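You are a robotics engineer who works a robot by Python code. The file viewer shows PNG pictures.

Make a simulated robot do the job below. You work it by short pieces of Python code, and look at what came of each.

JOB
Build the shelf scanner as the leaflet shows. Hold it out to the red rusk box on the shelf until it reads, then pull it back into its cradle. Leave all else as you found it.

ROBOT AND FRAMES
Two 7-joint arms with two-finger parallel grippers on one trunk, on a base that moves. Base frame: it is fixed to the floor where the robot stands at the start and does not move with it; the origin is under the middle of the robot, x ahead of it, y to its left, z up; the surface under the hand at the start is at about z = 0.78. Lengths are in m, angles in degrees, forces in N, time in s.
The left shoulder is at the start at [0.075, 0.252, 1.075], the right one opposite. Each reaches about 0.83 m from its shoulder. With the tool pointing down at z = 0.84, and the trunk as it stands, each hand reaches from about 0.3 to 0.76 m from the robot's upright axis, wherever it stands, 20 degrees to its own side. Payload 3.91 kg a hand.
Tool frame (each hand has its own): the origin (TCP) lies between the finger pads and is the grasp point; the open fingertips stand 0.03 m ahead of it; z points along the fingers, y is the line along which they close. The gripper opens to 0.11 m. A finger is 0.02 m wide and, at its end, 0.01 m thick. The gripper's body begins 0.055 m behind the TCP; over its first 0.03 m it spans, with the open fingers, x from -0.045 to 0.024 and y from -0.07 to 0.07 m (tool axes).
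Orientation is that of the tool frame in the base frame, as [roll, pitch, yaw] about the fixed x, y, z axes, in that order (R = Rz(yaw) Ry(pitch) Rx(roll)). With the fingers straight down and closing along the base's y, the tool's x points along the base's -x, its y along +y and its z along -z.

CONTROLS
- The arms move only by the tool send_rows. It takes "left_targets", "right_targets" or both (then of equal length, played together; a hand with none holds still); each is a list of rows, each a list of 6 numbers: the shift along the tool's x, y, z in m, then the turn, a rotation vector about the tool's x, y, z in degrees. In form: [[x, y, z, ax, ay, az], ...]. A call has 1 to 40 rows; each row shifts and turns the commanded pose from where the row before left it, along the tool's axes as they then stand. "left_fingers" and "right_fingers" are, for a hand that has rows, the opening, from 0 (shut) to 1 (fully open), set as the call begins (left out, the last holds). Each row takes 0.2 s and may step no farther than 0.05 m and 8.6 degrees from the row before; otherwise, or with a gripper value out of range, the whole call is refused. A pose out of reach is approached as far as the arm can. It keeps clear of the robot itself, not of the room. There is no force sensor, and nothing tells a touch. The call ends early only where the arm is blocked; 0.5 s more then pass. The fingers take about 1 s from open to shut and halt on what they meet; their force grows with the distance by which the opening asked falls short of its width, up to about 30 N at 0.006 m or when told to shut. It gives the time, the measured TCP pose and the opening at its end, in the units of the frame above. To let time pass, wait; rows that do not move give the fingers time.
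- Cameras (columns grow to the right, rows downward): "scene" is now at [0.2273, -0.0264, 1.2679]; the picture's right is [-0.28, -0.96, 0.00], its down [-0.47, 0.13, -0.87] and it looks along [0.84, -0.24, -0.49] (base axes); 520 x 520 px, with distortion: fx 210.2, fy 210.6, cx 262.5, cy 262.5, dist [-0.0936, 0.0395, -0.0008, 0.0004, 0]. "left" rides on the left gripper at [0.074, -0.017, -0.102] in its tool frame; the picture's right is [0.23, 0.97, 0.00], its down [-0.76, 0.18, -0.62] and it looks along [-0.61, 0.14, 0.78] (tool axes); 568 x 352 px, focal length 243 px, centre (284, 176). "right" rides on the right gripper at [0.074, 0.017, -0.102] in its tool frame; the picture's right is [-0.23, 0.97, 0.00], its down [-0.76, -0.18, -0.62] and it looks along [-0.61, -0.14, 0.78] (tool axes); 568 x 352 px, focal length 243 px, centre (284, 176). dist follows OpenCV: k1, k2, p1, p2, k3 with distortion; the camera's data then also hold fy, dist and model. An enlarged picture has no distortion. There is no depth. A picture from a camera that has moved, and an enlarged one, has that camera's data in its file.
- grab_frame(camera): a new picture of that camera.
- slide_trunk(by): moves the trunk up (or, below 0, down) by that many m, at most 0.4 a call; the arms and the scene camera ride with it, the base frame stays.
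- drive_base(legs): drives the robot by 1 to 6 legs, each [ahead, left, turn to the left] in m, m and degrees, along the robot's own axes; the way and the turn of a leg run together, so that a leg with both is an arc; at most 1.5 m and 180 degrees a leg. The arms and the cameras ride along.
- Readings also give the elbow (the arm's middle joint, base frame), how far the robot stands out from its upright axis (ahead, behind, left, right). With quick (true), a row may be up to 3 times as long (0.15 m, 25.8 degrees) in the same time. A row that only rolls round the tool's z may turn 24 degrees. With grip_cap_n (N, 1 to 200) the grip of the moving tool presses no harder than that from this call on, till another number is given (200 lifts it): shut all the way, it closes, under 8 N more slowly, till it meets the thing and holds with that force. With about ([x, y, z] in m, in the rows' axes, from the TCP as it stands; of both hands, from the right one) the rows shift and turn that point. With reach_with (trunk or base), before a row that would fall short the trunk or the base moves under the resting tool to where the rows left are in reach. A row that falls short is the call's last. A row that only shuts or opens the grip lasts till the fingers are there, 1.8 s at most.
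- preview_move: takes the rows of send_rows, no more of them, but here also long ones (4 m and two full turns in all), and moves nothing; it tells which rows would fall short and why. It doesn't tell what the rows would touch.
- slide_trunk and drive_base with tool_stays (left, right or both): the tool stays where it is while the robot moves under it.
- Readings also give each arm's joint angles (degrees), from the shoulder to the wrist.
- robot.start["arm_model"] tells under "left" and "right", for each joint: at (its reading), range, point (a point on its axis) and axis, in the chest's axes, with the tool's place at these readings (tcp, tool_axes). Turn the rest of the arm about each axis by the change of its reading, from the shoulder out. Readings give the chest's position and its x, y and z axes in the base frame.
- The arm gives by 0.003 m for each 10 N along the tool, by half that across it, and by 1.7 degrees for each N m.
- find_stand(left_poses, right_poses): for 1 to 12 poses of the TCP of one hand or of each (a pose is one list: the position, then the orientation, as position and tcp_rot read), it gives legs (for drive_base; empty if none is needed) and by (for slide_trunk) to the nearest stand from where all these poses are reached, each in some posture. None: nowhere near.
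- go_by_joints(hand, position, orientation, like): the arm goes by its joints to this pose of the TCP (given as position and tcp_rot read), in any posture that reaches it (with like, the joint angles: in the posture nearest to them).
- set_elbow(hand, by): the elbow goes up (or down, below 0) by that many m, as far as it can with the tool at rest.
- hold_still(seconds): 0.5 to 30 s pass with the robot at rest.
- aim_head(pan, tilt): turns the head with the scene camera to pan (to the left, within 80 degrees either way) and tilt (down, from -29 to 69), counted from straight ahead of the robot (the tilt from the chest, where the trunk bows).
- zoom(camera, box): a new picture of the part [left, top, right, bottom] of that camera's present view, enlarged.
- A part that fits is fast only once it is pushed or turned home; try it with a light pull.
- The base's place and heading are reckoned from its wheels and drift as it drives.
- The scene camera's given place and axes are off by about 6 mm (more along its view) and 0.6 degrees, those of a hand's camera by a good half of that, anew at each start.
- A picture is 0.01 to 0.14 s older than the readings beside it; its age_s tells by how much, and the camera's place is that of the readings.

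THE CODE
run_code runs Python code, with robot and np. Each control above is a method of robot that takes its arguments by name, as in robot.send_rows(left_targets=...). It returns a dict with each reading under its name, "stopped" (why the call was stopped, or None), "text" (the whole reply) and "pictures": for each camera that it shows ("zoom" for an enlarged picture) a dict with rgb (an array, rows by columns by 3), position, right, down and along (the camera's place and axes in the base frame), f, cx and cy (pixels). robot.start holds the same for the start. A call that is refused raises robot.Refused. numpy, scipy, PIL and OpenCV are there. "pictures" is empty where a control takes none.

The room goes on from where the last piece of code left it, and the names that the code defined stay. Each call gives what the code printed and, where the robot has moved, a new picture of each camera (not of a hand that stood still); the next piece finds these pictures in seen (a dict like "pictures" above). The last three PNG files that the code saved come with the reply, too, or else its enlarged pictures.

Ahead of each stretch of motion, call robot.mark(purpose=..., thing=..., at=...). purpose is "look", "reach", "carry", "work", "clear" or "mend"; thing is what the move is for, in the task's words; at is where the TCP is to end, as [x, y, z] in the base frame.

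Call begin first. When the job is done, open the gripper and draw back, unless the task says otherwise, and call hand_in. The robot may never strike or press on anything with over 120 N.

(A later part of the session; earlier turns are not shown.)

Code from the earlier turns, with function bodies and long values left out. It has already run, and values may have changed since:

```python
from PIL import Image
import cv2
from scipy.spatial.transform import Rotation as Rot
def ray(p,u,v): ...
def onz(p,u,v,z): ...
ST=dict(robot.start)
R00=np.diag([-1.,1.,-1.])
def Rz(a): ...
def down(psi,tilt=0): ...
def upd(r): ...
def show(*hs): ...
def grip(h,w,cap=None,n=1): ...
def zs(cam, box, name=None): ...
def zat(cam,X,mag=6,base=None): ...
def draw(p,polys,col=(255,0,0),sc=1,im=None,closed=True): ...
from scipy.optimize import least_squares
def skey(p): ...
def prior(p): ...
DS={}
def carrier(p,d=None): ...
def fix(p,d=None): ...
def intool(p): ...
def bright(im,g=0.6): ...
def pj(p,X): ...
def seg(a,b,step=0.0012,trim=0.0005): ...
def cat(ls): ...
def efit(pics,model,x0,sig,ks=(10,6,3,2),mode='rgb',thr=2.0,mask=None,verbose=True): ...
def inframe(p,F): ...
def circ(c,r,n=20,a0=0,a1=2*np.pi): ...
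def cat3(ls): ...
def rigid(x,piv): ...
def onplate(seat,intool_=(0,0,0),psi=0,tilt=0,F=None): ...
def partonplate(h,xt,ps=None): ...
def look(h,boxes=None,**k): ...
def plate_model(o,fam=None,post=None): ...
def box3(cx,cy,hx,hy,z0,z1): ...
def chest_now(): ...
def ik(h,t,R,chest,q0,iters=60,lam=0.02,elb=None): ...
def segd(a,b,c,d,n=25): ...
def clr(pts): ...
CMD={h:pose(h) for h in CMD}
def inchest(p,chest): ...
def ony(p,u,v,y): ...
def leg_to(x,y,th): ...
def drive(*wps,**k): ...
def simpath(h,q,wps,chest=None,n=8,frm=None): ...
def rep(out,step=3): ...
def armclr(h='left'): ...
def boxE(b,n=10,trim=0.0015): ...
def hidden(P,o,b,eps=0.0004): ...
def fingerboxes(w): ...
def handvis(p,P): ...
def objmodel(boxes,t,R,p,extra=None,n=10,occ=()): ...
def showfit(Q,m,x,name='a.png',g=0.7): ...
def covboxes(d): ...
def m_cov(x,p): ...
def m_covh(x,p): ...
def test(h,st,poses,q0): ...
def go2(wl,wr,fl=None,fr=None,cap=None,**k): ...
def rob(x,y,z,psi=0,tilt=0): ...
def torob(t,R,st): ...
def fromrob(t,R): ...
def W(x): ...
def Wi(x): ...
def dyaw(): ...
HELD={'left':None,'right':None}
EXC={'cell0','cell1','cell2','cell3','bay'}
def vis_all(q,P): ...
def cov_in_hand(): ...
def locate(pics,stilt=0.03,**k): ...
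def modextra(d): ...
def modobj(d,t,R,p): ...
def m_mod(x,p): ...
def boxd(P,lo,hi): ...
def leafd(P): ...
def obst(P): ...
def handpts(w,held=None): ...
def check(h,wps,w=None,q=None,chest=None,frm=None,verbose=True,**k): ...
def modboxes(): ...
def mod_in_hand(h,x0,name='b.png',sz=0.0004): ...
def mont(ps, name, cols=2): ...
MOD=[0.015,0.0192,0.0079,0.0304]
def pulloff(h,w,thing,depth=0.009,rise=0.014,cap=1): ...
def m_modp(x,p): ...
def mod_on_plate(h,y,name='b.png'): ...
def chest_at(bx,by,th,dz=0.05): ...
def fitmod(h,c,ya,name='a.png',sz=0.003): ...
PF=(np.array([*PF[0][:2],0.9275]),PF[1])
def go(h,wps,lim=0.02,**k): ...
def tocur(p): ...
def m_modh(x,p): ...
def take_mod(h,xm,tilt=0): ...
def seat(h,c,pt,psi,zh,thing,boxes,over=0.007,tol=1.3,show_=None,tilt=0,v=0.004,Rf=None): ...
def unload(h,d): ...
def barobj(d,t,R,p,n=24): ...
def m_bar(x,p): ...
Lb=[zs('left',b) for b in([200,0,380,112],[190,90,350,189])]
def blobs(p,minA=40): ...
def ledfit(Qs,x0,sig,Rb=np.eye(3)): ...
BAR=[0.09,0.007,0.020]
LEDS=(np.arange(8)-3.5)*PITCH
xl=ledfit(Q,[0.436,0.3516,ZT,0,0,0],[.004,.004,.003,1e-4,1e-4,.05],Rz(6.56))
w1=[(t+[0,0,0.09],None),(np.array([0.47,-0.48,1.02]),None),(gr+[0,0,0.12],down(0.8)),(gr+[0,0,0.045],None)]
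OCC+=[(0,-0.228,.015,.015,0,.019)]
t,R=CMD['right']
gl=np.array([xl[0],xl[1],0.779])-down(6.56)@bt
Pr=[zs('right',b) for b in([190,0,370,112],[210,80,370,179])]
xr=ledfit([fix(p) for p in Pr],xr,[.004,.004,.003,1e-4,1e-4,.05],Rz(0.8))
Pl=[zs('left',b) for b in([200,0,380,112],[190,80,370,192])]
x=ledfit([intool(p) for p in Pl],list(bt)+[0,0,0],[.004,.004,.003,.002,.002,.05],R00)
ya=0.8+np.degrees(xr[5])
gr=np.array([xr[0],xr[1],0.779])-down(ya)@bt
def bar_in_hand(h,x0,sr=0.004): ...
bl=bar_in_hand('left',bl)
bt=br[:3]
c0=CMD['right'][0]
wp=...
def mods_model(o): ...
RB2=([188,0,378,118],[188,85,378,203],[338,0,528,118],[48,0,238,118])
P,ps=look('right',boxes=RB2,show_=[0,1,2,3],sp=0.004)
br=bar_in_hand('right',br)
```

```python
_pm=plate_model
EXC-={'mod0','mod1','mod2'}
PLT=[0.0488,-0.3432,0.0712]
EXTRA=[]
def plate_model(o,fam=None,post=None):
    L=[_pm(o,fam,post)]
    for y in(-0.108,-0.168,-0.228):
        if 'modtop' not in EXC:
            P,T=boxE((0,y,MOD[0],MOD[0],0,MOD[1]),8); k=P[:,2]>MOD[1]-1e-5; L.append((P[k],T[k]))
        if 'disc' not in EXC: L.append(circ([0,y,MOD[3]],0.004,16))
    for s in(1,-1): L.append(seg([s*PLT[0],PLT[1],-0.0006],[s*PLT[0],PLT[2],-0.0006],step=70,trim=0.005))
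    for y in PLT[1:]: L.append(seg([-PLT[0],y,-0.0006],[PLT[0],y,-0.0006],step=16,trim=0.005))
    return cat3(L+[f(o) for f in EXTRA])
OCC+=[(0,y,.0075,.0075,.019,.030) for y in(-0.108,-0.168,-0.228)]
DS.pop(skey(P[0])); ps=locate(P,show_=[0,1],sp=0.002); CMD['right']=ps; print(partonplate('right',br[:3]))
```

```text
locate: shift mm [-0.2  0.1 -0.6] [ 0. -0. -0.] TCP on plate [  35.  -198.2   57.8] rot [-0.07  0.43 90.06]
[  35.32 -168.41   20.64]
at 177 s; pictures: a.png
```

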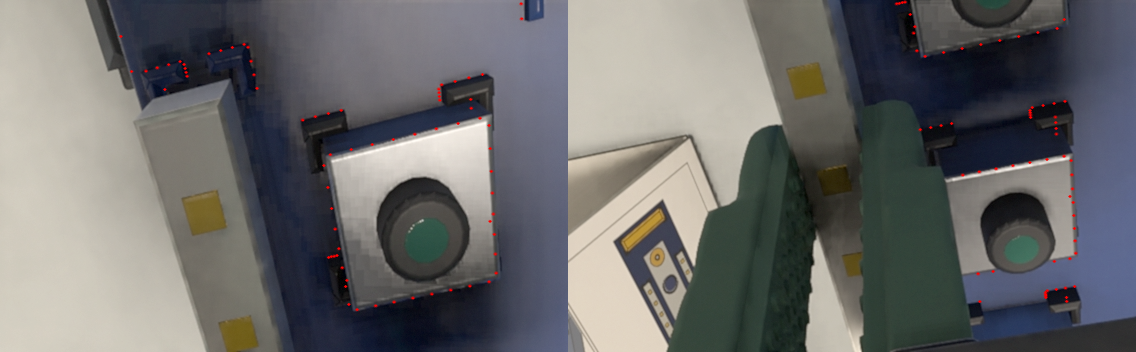

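```python
bt=br[:3]; Rrel=Rot.from_rotvec(br[3:]).as_matrix()@R00; Rf=Rz(90)@Rrel.T
def tgt_(c,pt,Rf): R=PF[1]@Rf; return PF[0]+PF[1]@np.array(c,float)-R@np.array(pt),R
go('right',[tgt_([0.036,-0.168,0.0075],bt,Rf)],v=0.006)
P,ps=look('right',boxes=RB2); CMD['right']=ps
def barends(h,x):
    R=Rot.from_rotvec(x[3:]).as_matrix()@R00; print('bar ends',partonplate(h,x[:3]+R@[-0.09,0,0]),partonplate(h,x[:3]+R@[0.09,0,0]))
barends('right',br)
def sceneplate(cs=([0,-0.30,0.01],[0,-0.07,0.0],[-0.02,-0.17,0]),**k):
    Sa=[zat('scene',PF[0]+PF[1]@c,mag=6) for c in cs]; locate(Sa,sp=0.003,stilt=0.1,**k); return Sa
Sa=sceneplate()
ims=[]
for y in(-0.078,-0.258):
    q=inframe(zat('scene',PF[0]+PF[1]@[0.036,y,0.012],mag=14),PF); ims.append(draw(q,box3(36,-168,7,90,7.5,27.3),im=bright(q['rgb'],0.7)))
mont(ims,'a.png')
```

```text
go right 4 rows -> [ 0.4733 -0.1897  0.9729] err mm [0.1 1.3 1. ] deg [ 0.18 -0.1  -0.22] w 0.0132
locate: shift mm [ 0.1 -0.9 -0.2] [ 0.   -0.   -0.08] TCP on plate [  35.7 -197.6   45. ] rot [-0.11 -0.12 89.97]
bar ends [  35.67 -257.44    7.97] [ 36.59 -77.44   8.28]
locate: shift mm [-1.1  1.3  1.5] [-0.01  0.01 -0.02] TCP on plate [-149.7 -236.2  396.5] rot [-55.07   0.01  83.78]
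at 178 s; pictures: scene, right, a.png
```

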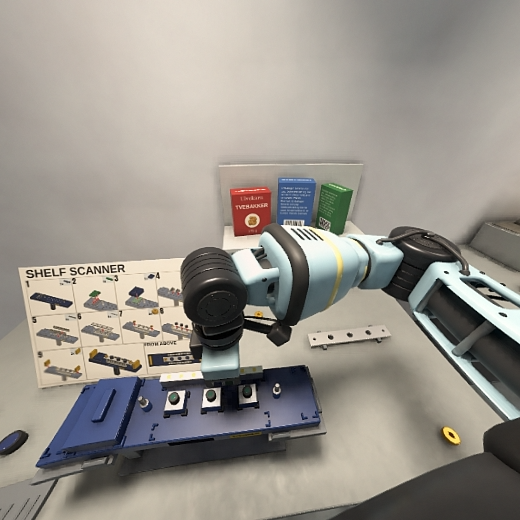

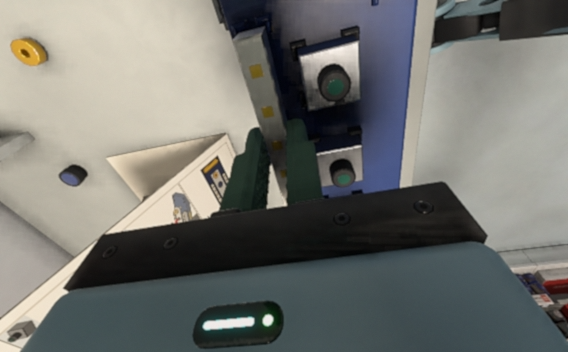

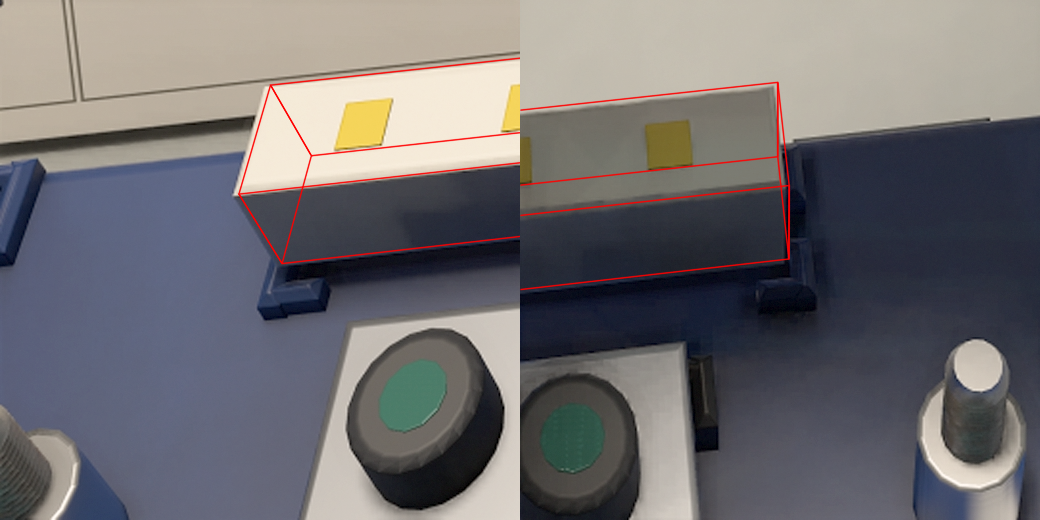

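```python
Rf=Rz(90.1)@R00
ps=seat('right',[0.036,-0.168,0],bt,90,None,'light bar',RB2,over=0.009,Rf=Rf)
br2=bar_in_hand('right',br,sr=0.02); sv=CMD['right']; CMD['right']=ps; barends('right',br2); CMD['right']=sv
def scenebox(b,pts,name='a.png',mag=14):
    Sa=sceneplate(verbose=False); ims=[]
    for c in pts:
        q=inframe(zat('scene',PF[0]+PF[1]@c,mag=mag),PF); ims.append(draw(q,b,im=bright(q['rgb'],0.7)))
    mont(ims,name)
scenebox(box3(36,-168,7,90,0,19.8),[[0.036,-0.08,0.01],[0.036,-0.256,0.01]])
```

```text
over the seat [0.13 0.56 8.12]
go right 7 rows -> [ 0.4729 -0.1911  0.9672] err mm [-0.2 -0.1 11.8] deg [ 0.31 -0.4   0.04] w 0.0132
locate: shift mm [ 0.3 -0.5 -0.1] [0.   0.   0.03] TCP on plate [  36.  -198.3   38.9] rot [-0.42 -0.22 90.22]
pushed to [ 0.43 -0.06  2.14]
ledfit [[0], [0, 1, 2]] px 0.12 [-0.03   -0.0004  0.0369] [-0.    0.18  0.41]
bar ends [  36.21 -258.07    2.07] [ 36.81 -78.07   2.2 ]
at 179 s; pictures: scene, right, a.png
```

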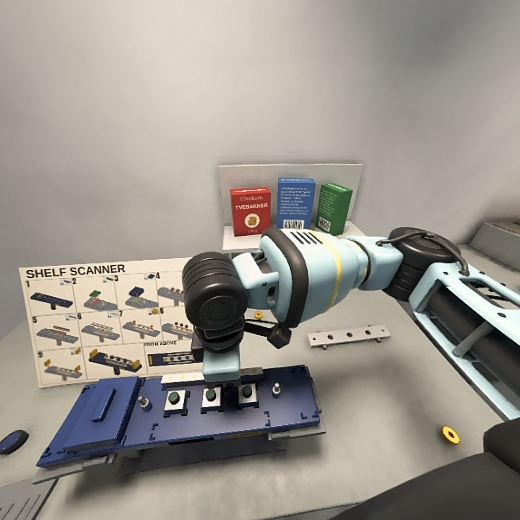

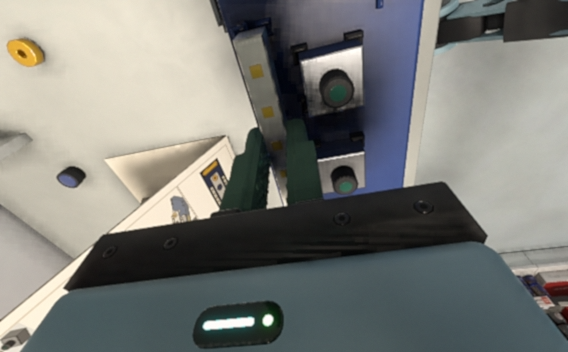

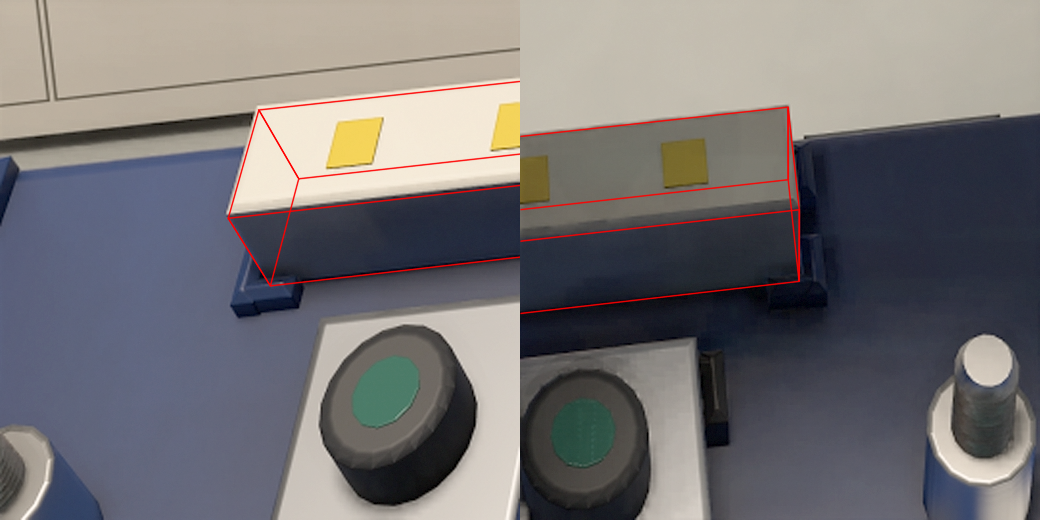

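```python
def lightpull(h,w,d0,rise=0.005,cap=1.5):
    t,R=CMD[h]
    go(h,[(t+[0,0,d0],None)],v=0.012)
    go(h,[(t+[0,0,d0+rise],None)],v=0.003,cap=cap,f=max(w-0.005,0),pre=1)
robot.mark(purpose='clear', thing='light bar', at=list(onplate([0.036,-0.168,0.08],bt,psi=90)[0]))
lightpull('right',0.014,0.011)
P,ps=look('right',boxes=RB2); CMD['right']=ps; br2=bar_in_hand('right',br,sr=0.05); barends('right',br2)
```

```text
go right 1 rows -> [ 0.473  -0.191   0.9673] err mm [-0.1 -0.   0.9] deg [ 0.2  -0.2   0.24] w 0.0132
go right 4 rows -> [ 0.4735 -0.191   0.9716] err mm [ 0.4 -0.   0.2] deg [0.1  0.1  0.65] w 0.014
locate: shift mm [ 0.3  0.1 -0.3] [0.   0.   0.05] TCP on plate [  36.1 -198.    43.2] rot [ 0.13 -0.08 90.73]
ledfit [[0], [0, 1, 2]] px 0.08 [-0.03   -0.0006  0.0412] [-0.    0.17  0.86]
bar ends [  36.02 -257.92    2.15] [ 36.43 -77.92   1.88]
at 181 s; pictures: scene, right, 612_zoom.png, 613_zoom.png, 614_zoom.png
```

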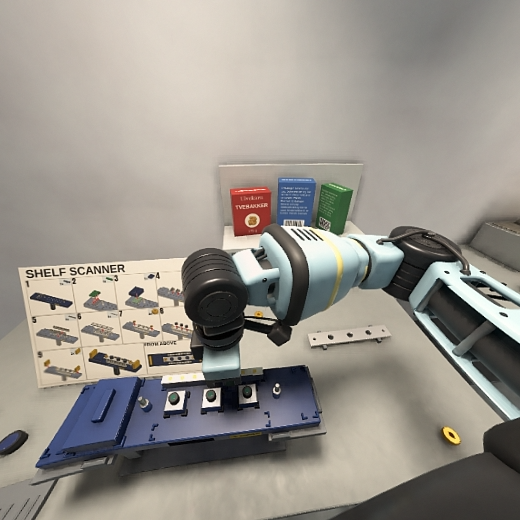

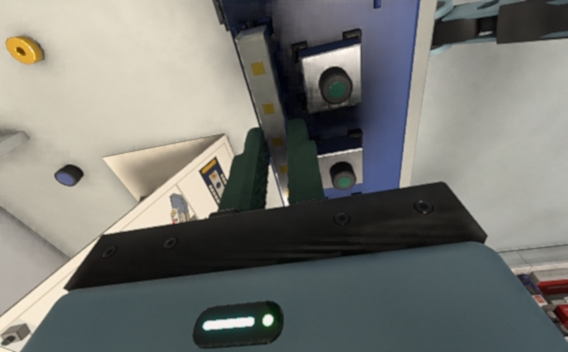

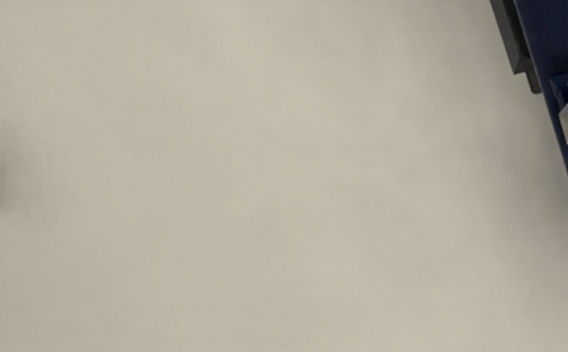

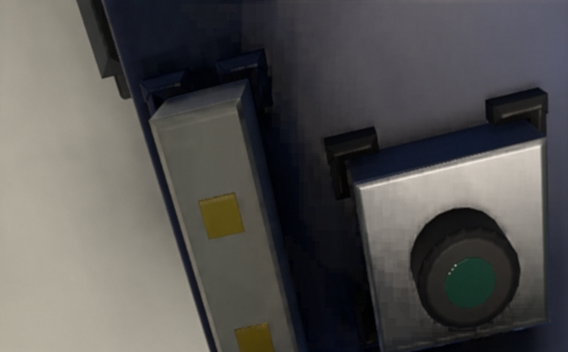

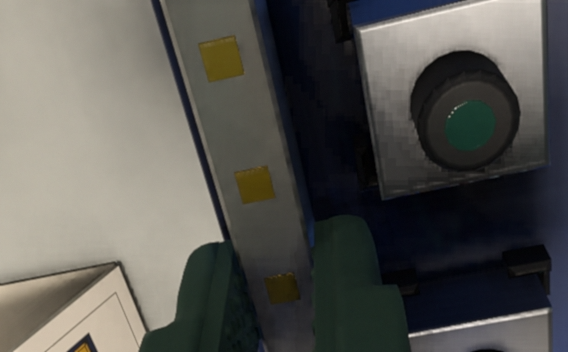

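```python
def nofig(): Image.fromarray(np.zeros((8,8,3),np.uint8)).save('a.png')
HELD['right']=None; OCC+=[(0.036,-0.168,0.007,0.09,0,0.02)]
STw=W([0.635,-0.525,0.79]); psS=91.7+dyaw()
t,R=CMD['right']; wr=[(t+[0,0,0.08],None),(STw+[-0.06,0.12,0.22],down(psS)),(STw+[0,0,0.10],None)]
bt=bl[:3]; c0=CMD['left'][0]
wl=[(c0+[0,0,0.12],None),(np.array([0.40,0.24,1.035]),down(-40)),onplate([-0.036,-0.168,0.085],bt,psi=-90),onplate([-0.036,-0.168,0.024],bt,psi=-90)]
b=check('right',wr,w=0.025,blend=0.05); b=check('left',wl,blend=0.05)
robot.mark(purpose='carry', thing='light bar', at=list(onplate([-0.036,-0.168,0],bt,psi=-90)[0]))
go2(wl,wr,fr=0.024,cap=200,blend=0.05); show()
LB2=([190,0,380,118],[190,85,380,203],[40,0,230,118],[330,0,520,118])
P,ps=look('left',boxes=LB2,show_=[0,1,2,3],sp=0.002); CMD['left']=ps
bl=bar_in_hand('left',bl); barends('left',bl)
```

```text
right ik err 0.000 end q [105  65 -84 103  84 -86 -43] | hand-scanner 0.000
left ik err 0.000 end q [ 139   23 -102  128  105  -76    2] | hand-scanner 0.000, hand-table 0.026
go2 left 21 rows -> [ 0.4003 -0.1322  0.9858] err [-0.  -0.2 -3.2] w 0.0128
go2 right 21 rows -> [ 0.6289 -0.5322  0.8898] err [-0.8 -1.1 -0.2] w 0.0238
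left [0.4003, -0.1322, 0.9858] [-179.7, -0.1, 90.7] w 0.0128 q [138.2, 23.2, -101.1, 128.3, 104.2, -76.4, 2.6] elb [0.3767, 0.1679, 1.2427]
right [0.6289, -0.5322, 0.8898] [-180.0, 0.0, -89.5] w 0.0238 q [105.5, 65.1, -84.6, 103.2, 84.1, -86.2, -42.8] elb [0.4015, -0.7367, 1.1042]
t 185.9 base [0.082, -0.2425, 9.7] chest [0.129, -0.236, 1.1425] stopped None
locate: shift mm [0.2 0.1 1.4] [ 0.   -0.    0.15] TCP on plate [ -36.5 -138.3   59.5] rot [ -0.28   0.16 -89.89]
ledfit [[0], [0, 1, 2]] px 0.12 [-0.03    0.0001  0.0361] [-0.   -0.05 -0.1 ]
bar ends [-36.86 -78.16  23.48] [ -36.2  -258.16   23.14]
at 186 s; pictures: scene, right, left, a.png
```

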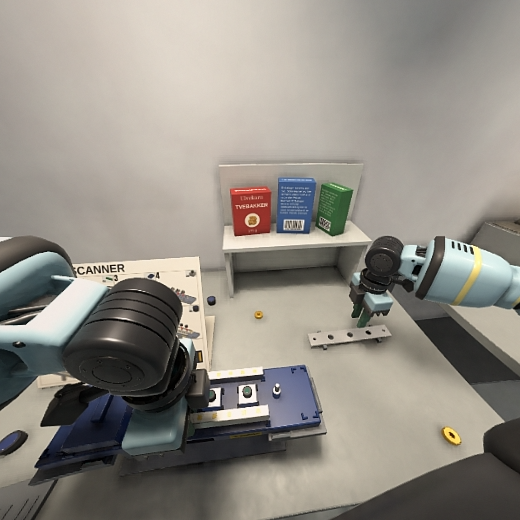

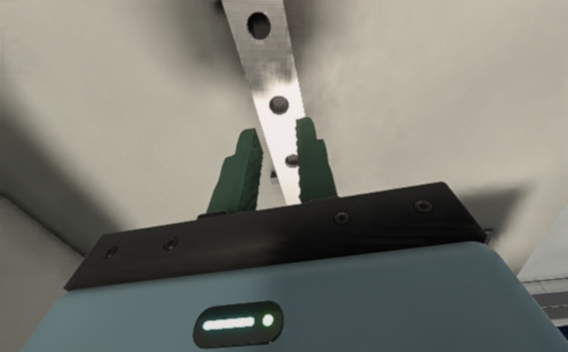

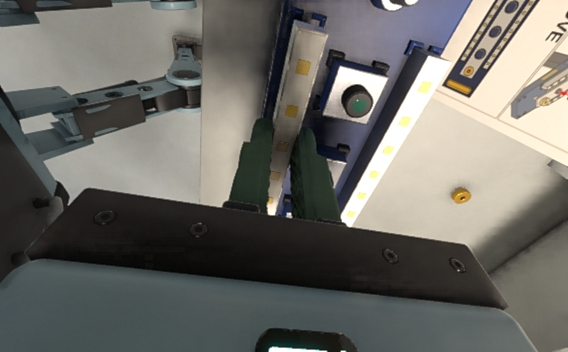

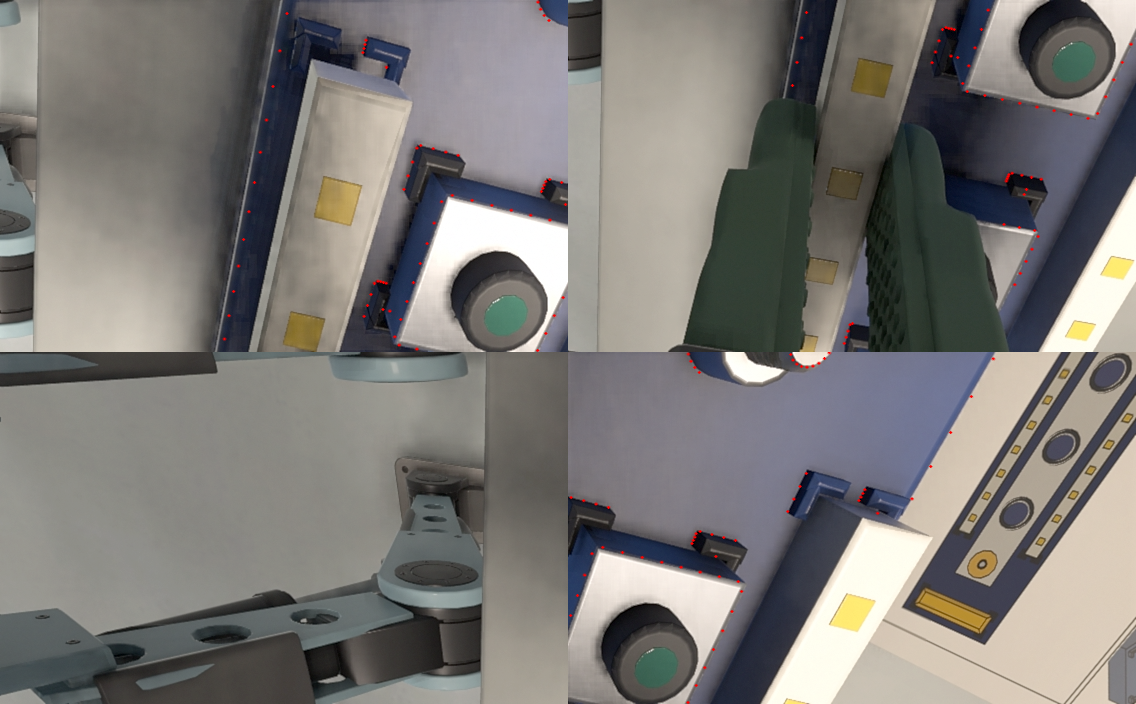

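```python
bt=np.array([-0.030,0.0001,0.0368]); Rf=Rz(-90.1)@R00
ps=seat('left',[-0.036,-0.168,0],bt,-90,0.0085,'light bar',LB2,over=0.009,Rf=Rf,tol=1.0)
bl2=bar_in_hand('left',bl,sr=0.02); sv=CMD['left']; CMD['left']=ps if ps is not None else sv; barends('left',bl2); CMD['left']=sv
scenebox(box3(-36,-168,7,90,0,19.8),[[-0.036,-0.256,0.01]])
mont([bright(zs('left',[250,0,370,74])['rgb'],0.7)],'b.png')
```

```text
go left 4 rows -> [ 0.3999 -0.1298  0.9742] err mm [-0.6  2.1  1.4] deg [ 0.1  -0.2  -0.46] w 0.0128
locate: shift mm [-0.3 -0.5  0.2] [-0.   -0.    0.19] TCP on plate [ -36.8 -136.7   46.1] rot [  0.2    0.17 -90.36]
over the seat [-0.8   1.38  9.24]
NOT pushed
ledfit [[0], [0, 1, 2]] px 6.04 [-0.0289  0.0037  0.0411] [ 0.    3.03 -2.81]
bar ends [-36.99 -75.8    9.97] [ -29.28 -255.35   -0.04]
at 187 s; pictures: scene, left, a.png, b.png
```

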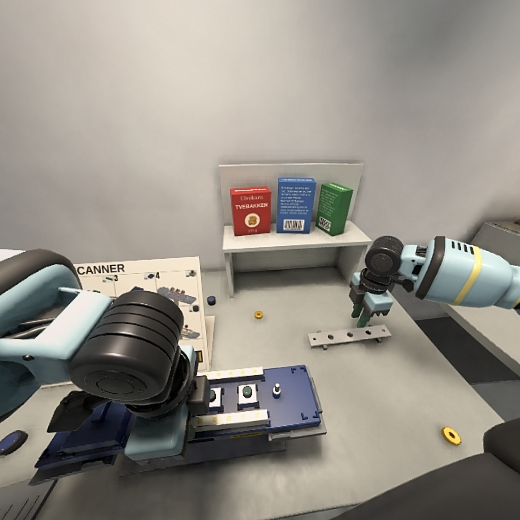

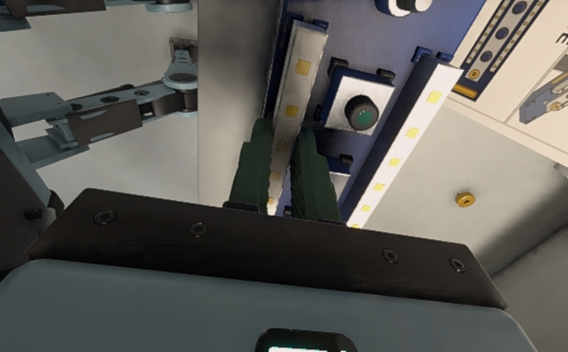

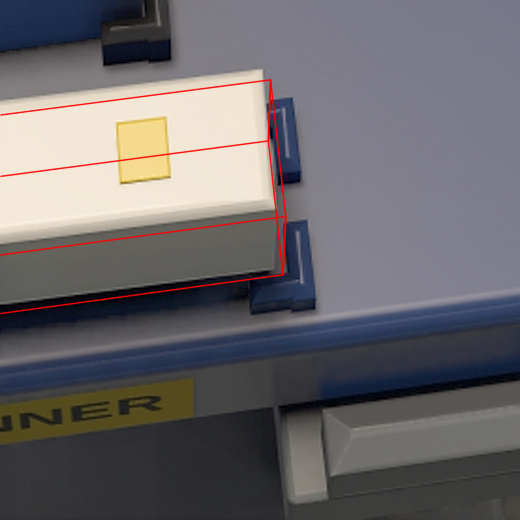

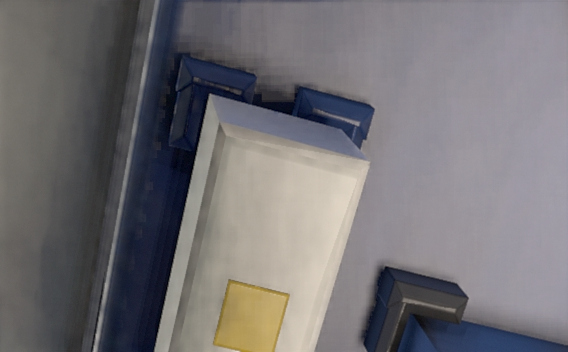

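```python
HELD['left']=([(0,0,BAR[0],BAR[1],0,BAR[2])],bt,R00)
ps=seat('left',[-0.036,-0.168,0],bt,-90,None,'light bar',LB2,over=0.009,Rf=Rf,tol=1.6)
scenebox(box3(-36,-168,7,90,0,19.8),[[-0.036,-0.256,0.01]])
q=inframe(zs('left',[250,0,370,74]),PF); mont([draw(q,box3(-36,-168,7,90,0,19.8),im=bright(q['rgb'],0.7))],'b.png')
```

```text
over the seat [-0.8   1.38  9.24]
go left 7 rows -> [ 0.4001 -0.1311  0.9645] err mm [-0.4  0.8  9.2] deg [-0.1  -0.4   0.05] w 0.0128
locate: shift mm [0.2 0.7 0.5] [ 0.   -0.    0.23] TCP on plate [ -36.1 -138.1   37.8] rot [  0.37  -0.13 -89.81]
pushed to [ 0.29 -0.17  1.03]
at 189 s; pictures: scene, left, a.png, b.png
```

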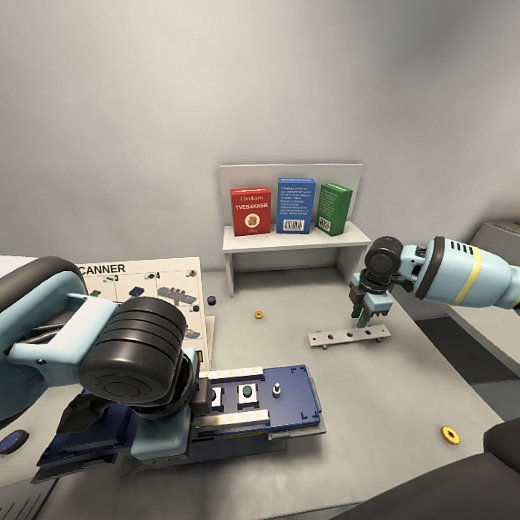

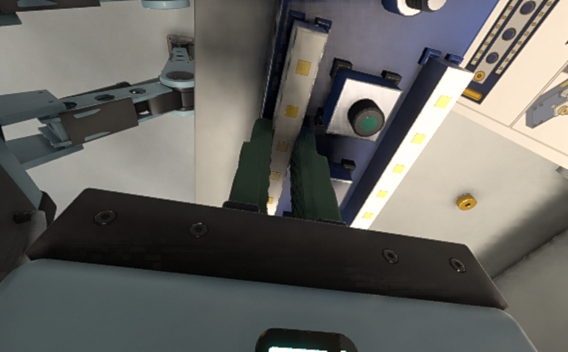

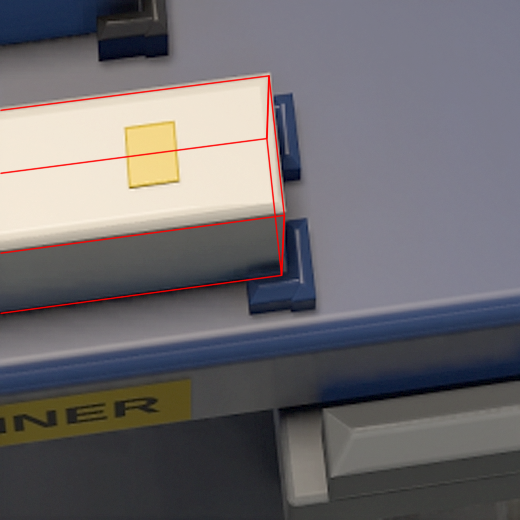

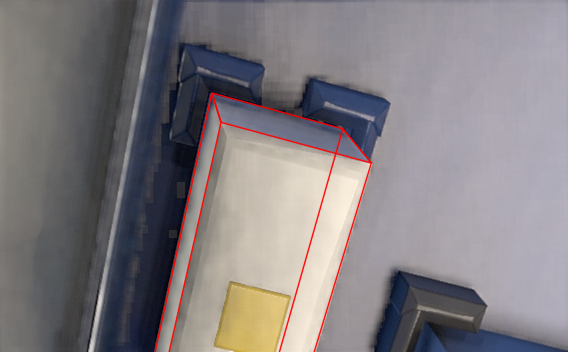

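```python
robot.mark(purpose='clear', thing='light bar', at=list(onplate([-0.036,-0.168,0.08],bt,psi=-90)[0]))
lightpull('left',0.014,0.010)
P,ps=look('left',boxes=LB2); CMD['left']=ps
q=inframe(zs('left',[250,0,370,74]),PF); i1=draw(q,box3(-36,-168,7,90,0,19.8),im=bright(q['rgb'],0.7))
def ring(c,r,n=40): return circ(c,r,n)[0]
Sa=sceneplate(); q=inframe(zat('scene',PF[0]+PF[1]@[0,-0.278,0.02],mag=16),PF)
i2=draw(q,[ring([0,-0.278,z],r_) for z,r_ in((0,.007),(0.0195,0.007),(0.037,0.003))],im=bright(q['rgb'],0.8))
mont([i1,i2],'a.png')
Sr=[zs('right',b) for b in([200,0,340,87],[215,60,355,147],[220,120,360,207])]; Ss=zs('scene',[300,295,400,395])
mont([bright(p['rgb'],0.8) for p in Sr]+[Ss['rgb'][80:432]],'b.png')
```

```text
go left 1 rows -> [ 0.4001 -0.1311  0.9646] err mm [-0.4  0.8 -0.7] deg [-0.2  -0.3   0.05] w 0.0128
go left 4 rows -> [ 0.3998 -0.1312  0.9681] err mm [-0.7  0.7 -2.2] deg [-0.1  -0.2   0.05] w 0.014
locate: shift mm [0.7 0.9 0.1] [ 0.  -0.   0.2] TCP on plate [ -36.  -138.4   40.3] rot [  0.12  -0.03 -89.81]
locate: shift mm [0.4 1.9 2.5] [ 0.01  0.18 -0.11] TCP on plate [-147.9 -235.5  396.9] rot [-54.9    0.01  83.68]
at 190 s; pictures: scene, a.png, b.png
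```

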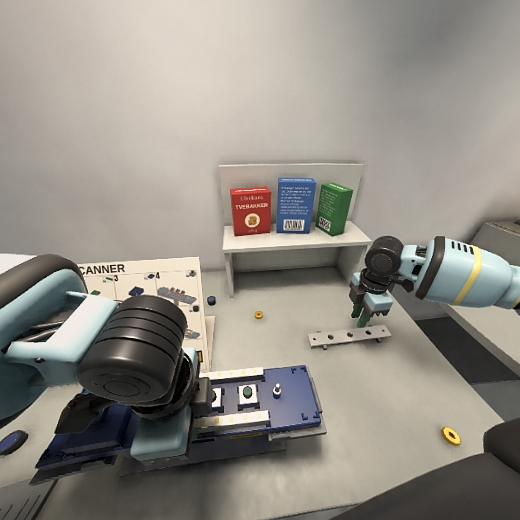

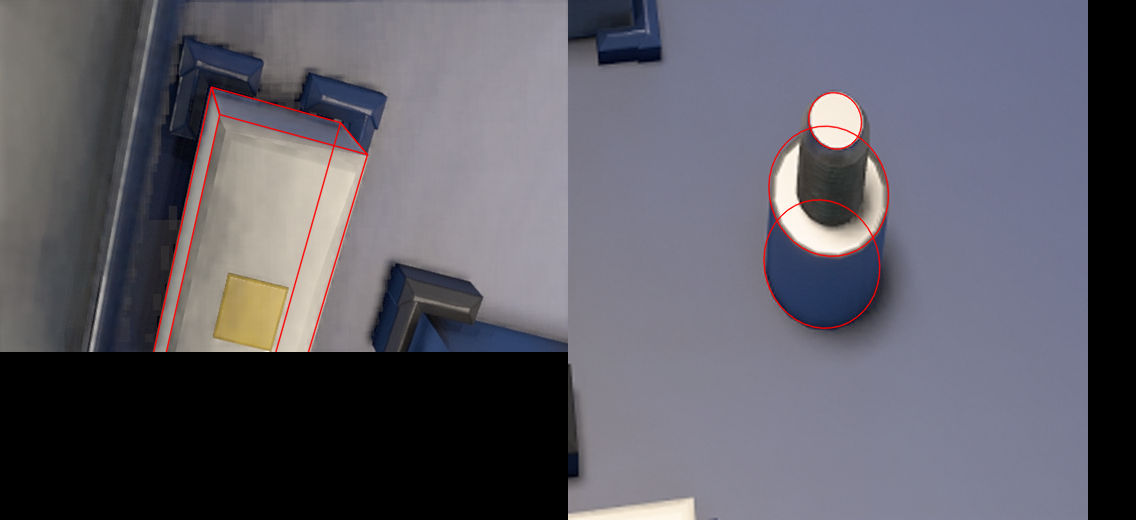

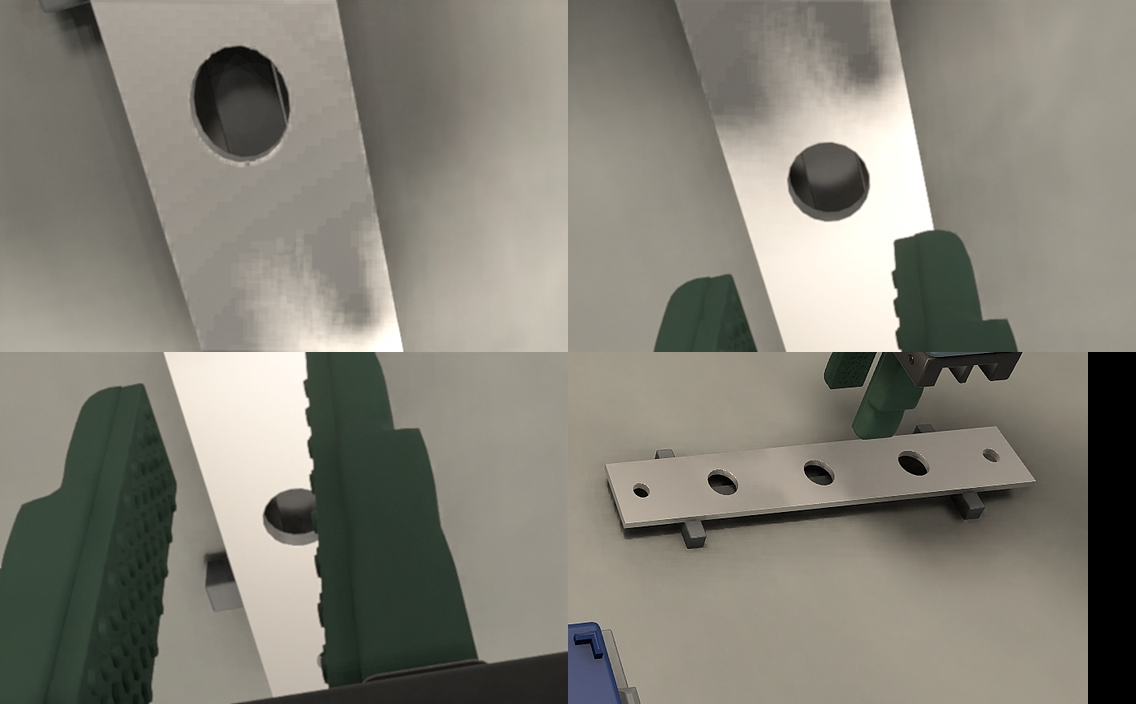

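```python
HELD['left']=None; OCC+=[(-0.036,-0.168,0.007,0.09,0,0.02)]
STR=[0.125,0.021,0.0085,0.0044,0.003]
def strapobj(d,t,R,p):
    """origin: centre of the top face; long axis x"""
    L=[seg([-d[0],s*d[1],0],[d[0],s*d[1],0],step=50,trim=0.003) for s in(1,-1)]+[seg([s*d[0],-d[1],0],[s*d[0],d[1],0],step=10,trim=0.002) for s in(1,-1)]
    L+=[circ([x,0,0],d[2],28)[:2] for x in(-.06,0,.06)]+[circ([x,0,0],d[3],14)[:2] for x in(-.11,.11)]
    P,T=cat(L); P=P@R.T+t; return P,T@R.T,handvis(p,P)
def m_str(x,p): return strapobj(x[4:8],x[:3],Rz(np.degrees(x[3])),p)
Q=[fix(p) for p in Sr]
h1,h2=ray(Q[0],240,106),ray(Q[1],261,182)
for z in(0.790,0.795,0.80): a,b=onz(Q[0],240,106,z),onz(Q[1],261,182,z); print(z,a,b,np.linalg.norm(a-b))
z=0.795; c=onz(Q[1],261,182,z)
xs=efit(Q,m_str,[c[0],c[1],z,np.radians(90.8)]+STR[:4],[.002,.002,.003,.02,1e-5,.001,.001,1e-5],ks=(10,6,3,2),thr=1.0); showfit(Q,m_str,xs)
ss=fix(Ss); c=onz(ss,251,201,xs[2]); xs2=efit([ss],m_str,[c[0],c[1],xs[2],xs[3]]+list(xs[4:8]),[.002,.002,.003,.02,.003,.001,.001,.001],ks=(8,4,2),thr=1.0); print(carrier(Sr[0])[0])
```

```text
0.79 [ 0.6328 -0.5869  0.79  ] [ 0.6319 -0.5254  0.79  ] 0.061462030715349086
0.795 [ 0.6322 -0.5874  0.795 ] [ 0.6313 -0.5274  0.795 ] 0.05997976998272057
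0.8 [ 0.6316 -0.5879  0.8   ] [ 0.6307 -0.5294  0.8   ] 0.058497509250092165
efit n 135 med px 0.11 x [ 0.6314 -0.5275  0.7956  1.5836  0.125   0.02    0.0087  0.0044]
efit n 232 med px 0.30 x [ 0.6307 -0.5268  0.7933  1.5837  0.1269  0.0215  0.0072  0.0032]
[ 0.6287 -0.5322  0.89  ]
at 190 s; pictures: a.png
```

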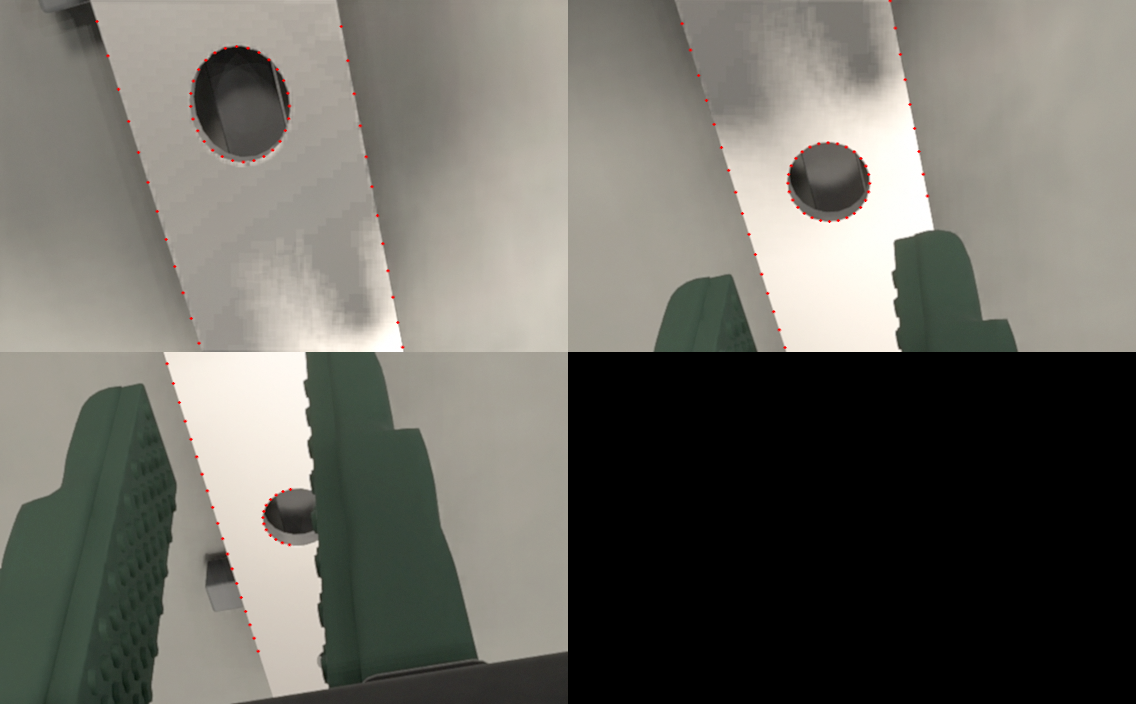

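```python
STR=[0.125,0.020,0.0087,0.0044,0.004]
CMD['right']=carrier(Sr[0]); psS=np.degrees(xs[3])
LAw=W([0.455,0.2586,0.78]); t,R=CMD['left']
wl=[(t+[0,0,0.085],None),(np.array([0.43,0.17,1.03]),down(-30)),(LAw+[0,0,0.11],down(0))]; b=check('left',wl,w=0.03,blend=0.06)
robot.mark(purpose='clear', thing='light bar', at=list(LAw+[0,0,0.11]))
go('left',wl,f=0.024,cap=200,blend=0.06)
robot.mark(purpose='reach', thing='strap', at=[xs[0],xs[1],0.8209])
go('right',[([xs[0],xs[1],0.85],down(psS)),([xs[0],xs[1],0.8209],None)],f=0.06,v=0.016,blend=0.01)
def m_strh(x,p): return strapobj(STR,x[:3],Rot.from_rotvec(x[3:6]).as_matrix()@R00,p)
def str_in_hand(x0,sr=0.01):
    Q=[intool(zs('right',b)) for b in([190,0,360,105],[200,80,370,185],[210,150,350,237])]
    x=efit(Q,m_strh,x0,[.002,.002,.002,.002,sr,.01],ks=(14,8,4,2),thr=1.0); showfit(Q[:2],m_strh,x,'b.png'); return x
sh=str_in_hand([0,0,0.0253,0,0,0])
```

```text
left ik err 0.000 end q [ 133   72 -119  106   91  -76   22] | hand-scanner 0.000
go left 15 rows -> [0.4662 0.2543 0.8902] err mm [ 2.8 -1.2  0.2] deg [-0.2  0.2  0.1] w 0.0239
go right 6 rows -> [ 0.629  -0.5259  0.8231] err mm [-2.4  1.6  2.2] deg [-0.1  -0.1  -0.23] w 0.0599
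efit n 123 med px 0.25 x [ 0.0006 -0.0017  0.026  -0.0008 -0.0016 -0.0046]
at 195 s; pictures: scene, right, left, b.png
```

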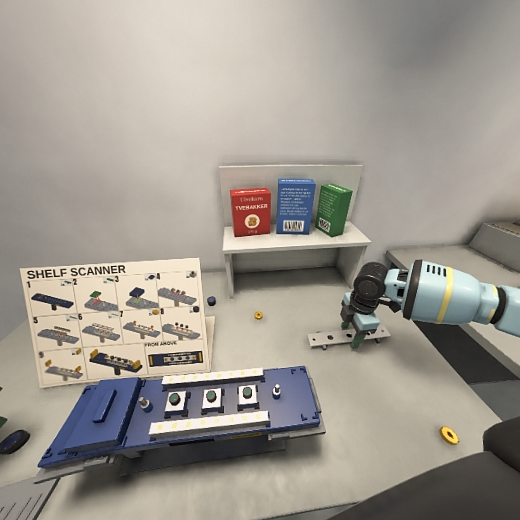

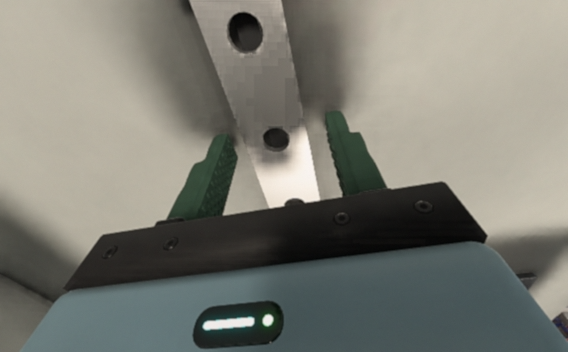

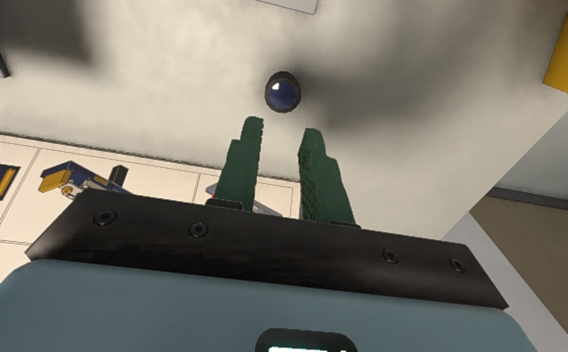

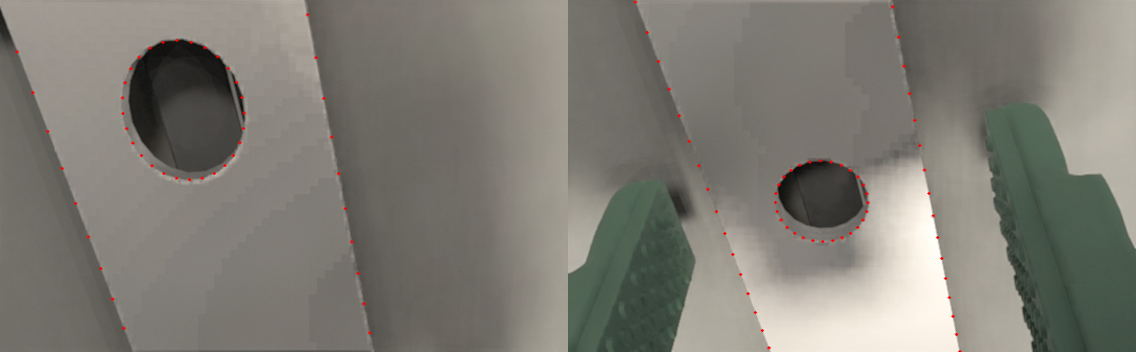

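```python
t,R=CMD['right']; go('right',[(t+R@[0,-0.0016,0.0009],None)]); grip('right',0); assert 0.036<ST['right_grip_width']<0.042
sh=str_in_hand([0.0006,0,0.0252,0,0,0]); st_=sh[:3].copy()
HELD['right']=([(0,0,0.125,0.02,-0.004,0)],st_,R00)
robot.mark(purpose='carry', thing='strap', at=list(onplate([0,-0.168,0.025],st_,psi=90)[0]))
c0=CMD['right'][0]
wp=[(c0+[0,0,0.10],None),(c0+[-0.03,0.02,0.21],None),onplate([0,-0.19,0.095],st_,psi=90),onplate([0,-0.168,0.052],st_,psi=90)]; b=check('right',wp,blend=0.07)
go('right',wp,blend=0.07)
sh2=str_in_hand(sh)
P,ps=look('right',boxes=RB2,show_=[0,1,2,3]); CMD['right']=ps
def strends(x,ps=None):
    R=Rot.from_rotvec(x[3:]).as_matrix()@R00; print('strap holes',partonplate('right',x[:3]+R@[-0.11,0,0],ps),partonplate('right',x[:3]+R@[0.11,0,0],ps))
strends(sh2)
```

```text
go right 1 rows -> [ 0.6308 -0.5272  0.8222] err mm [-2.2  0.3  2.2] deg [ 0.   -0.1  -0.23] w 0.0599
grip right 0.0398 [0.6308, -0.527, 0.8224] None
efit n 101 med px 0.20 x [ 0.0002 -0.      0.025   0.0003 -0.0004 -0.0041]
right ik err 0.000 end q [120  10 -83 112  96 -96  20] | hand-scanner 0.007, hand-table 0.032
go right 17 rows -> [ 0.4353 -0.159   1.0075] err mm [-1.6  2.2  3. ] deg [ 0.   -0.   -0.15] w 0.0398
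efit n 102 med px 0.25 x [ 0.0002 -0.0001  0.025   0.0002  0.001  -0.0026]
locate: shift mm [ 2.4  0.  -0.1] [ 0.   -0.    0.01] TCP on plate [   0.7 -165.7   78.8] rot [ 0.06  0.03 89.76]
strap holes [   0.53 -275.93   54.  ] [  0.87 -55.93  53.64]
at 201 s; pictures: scene, right, b.png, a.png
```

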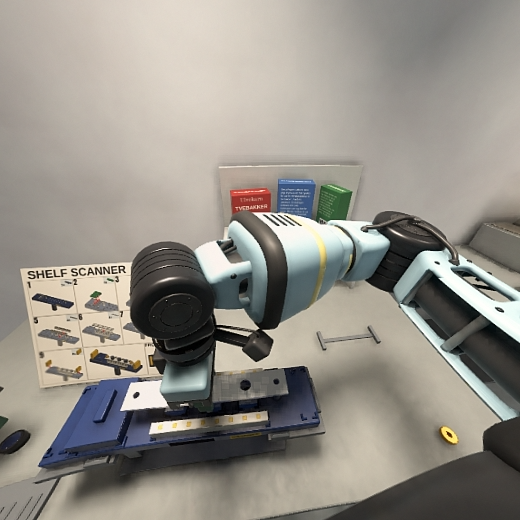

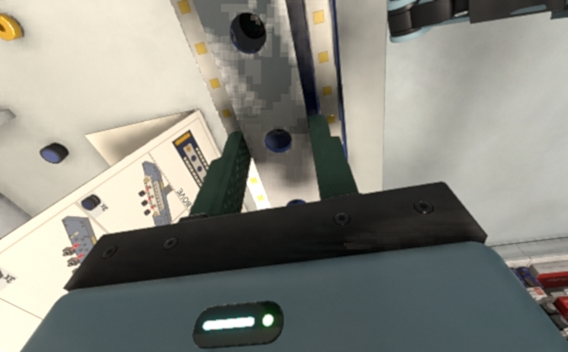

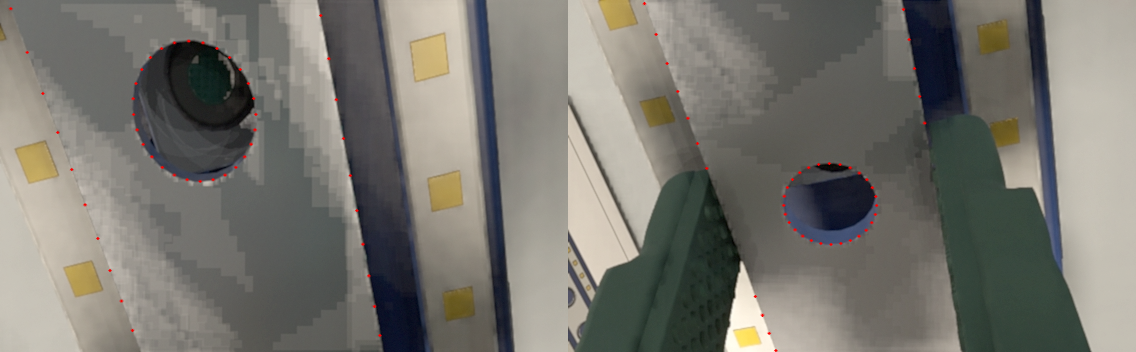

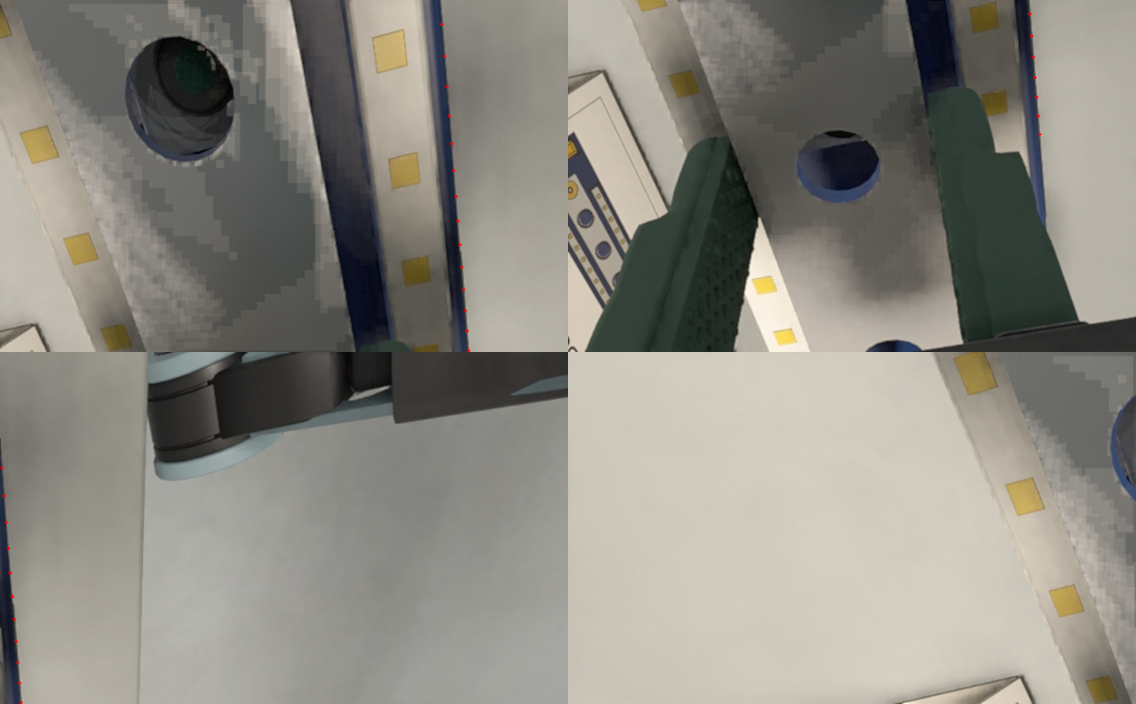

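```python
def blobs(p,minA=60):
    im=cv2.GaussianBlur(p['rgb'].astype(np.float32),(0,0),1); s=(im[...,0]-im[...,2])/(im.sum(-1)+20)
    H,Wd=s.shape; n,lab,st,ce=cv2.connectedComponentsWithStats((s>0.10).astype(np.uint8)); out=[]
    for i in range(1,n):
        if not(minA<st[i,4]<7000 and st[i,0]>1 and st[i,1]>1 and st[i,0]+st[i,2]<Wd-1 and st[i,1]+st[i,3]<H-1): continue
        m=lab==i; th=0.5*(np.median(s[m])+0.04); m2=cv2.dilate(m.astype(np.uint8),np.ones((3,3)))>0; yy,xx=np.where(m2&(s>th)); out.append(np.array([xx.mean(),yy.mean()]))
    return out
LEDP=np.array([[sx*0.036,-0.168+l,0.0205] for sx in(1,-1) for l in LEDS])
def locate_led(pics,verbose=True,rebase=False):
    Q=[inframe(p,PF) for p in pics]; t,R=carrier(pics[0]); piv=PF[1].T@(t-PF[0]); piv[2]=0; data=[]
    corners=np.array([[a,b,0] for a in(-.0036,.0036) for b in(-.0036,.0036)])
    for q in Q:
        V=np.all([vis_all(q,LEDP+c) for c in corners],0); uv=pj(q,LEDP)
        for b in blobs(q):
            d=np.linalg.norm(uv-b,axis=1); i=np.argmin(d)
            if V[i] and d[i]*np.linalg.norm(LEDP[i]-q['position'])/q['f']<0.006: data.append((q,i,b))
    sg=np.array([.003,.003,.001,.0005,.0005,.003])
    def res(x):
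        Rr,tt=rigid(x,piv); return np.concatenate([(pj(q,LEDP[i]@Rr.T+tt)-b)/0.7 for q,i,b in data]+[x/sg])
    s=least_squares(res,np.zeros(6),x_scale=sg,loss='soft_l1'); Rr,tt=rigid(s.x,piv)
    tp=Rr.T@(PF[1].T@(t-PF[0])-tt); Rp=Rr.T@PF[1].T@R; t2,R2=PF[0]+PF[1]@tp,PF[1]@Rp; t0,R0=prior(pics[0])
    DS[skey(pics[0])]=np.concatenate([t2-t0,Rot.from_matrix(R2@R0.T).as_rotvec()])
    if verbose: print('led locate',sorted({int(d[1]) for d in data}),'max px',(np.abs(s.fun[:-6])*0.7).max().round(1),'shift',((t2-t0)*1000).round(1),np.degrees(DS[skey(pics[0])][3:]).round(2),'TCP',(tp*1000).round(1),Rot.from_matrix(Rp@down(0).T).as_euler('xyz',degrees=True).round(2))
    return t2,R2
DS.pop(skey(P[0])); ps=locate_led(P); CMD['right']=ps; strends(sh2)
```

```text
led locate [1, 2, 3, 7, 9, 10, 11] max px 0.6 shift [ 1.8 -0.2 -1.7] [0.   0.   0.14] TCP [   0.  -166.    77.1] [ 0.07  0.03 89.9 ]
strap holes [   0.18 -276.18   52.34] [  0.01 -56.18  51.98]
at 201 s; pictures: none, as the robot has not moved
```

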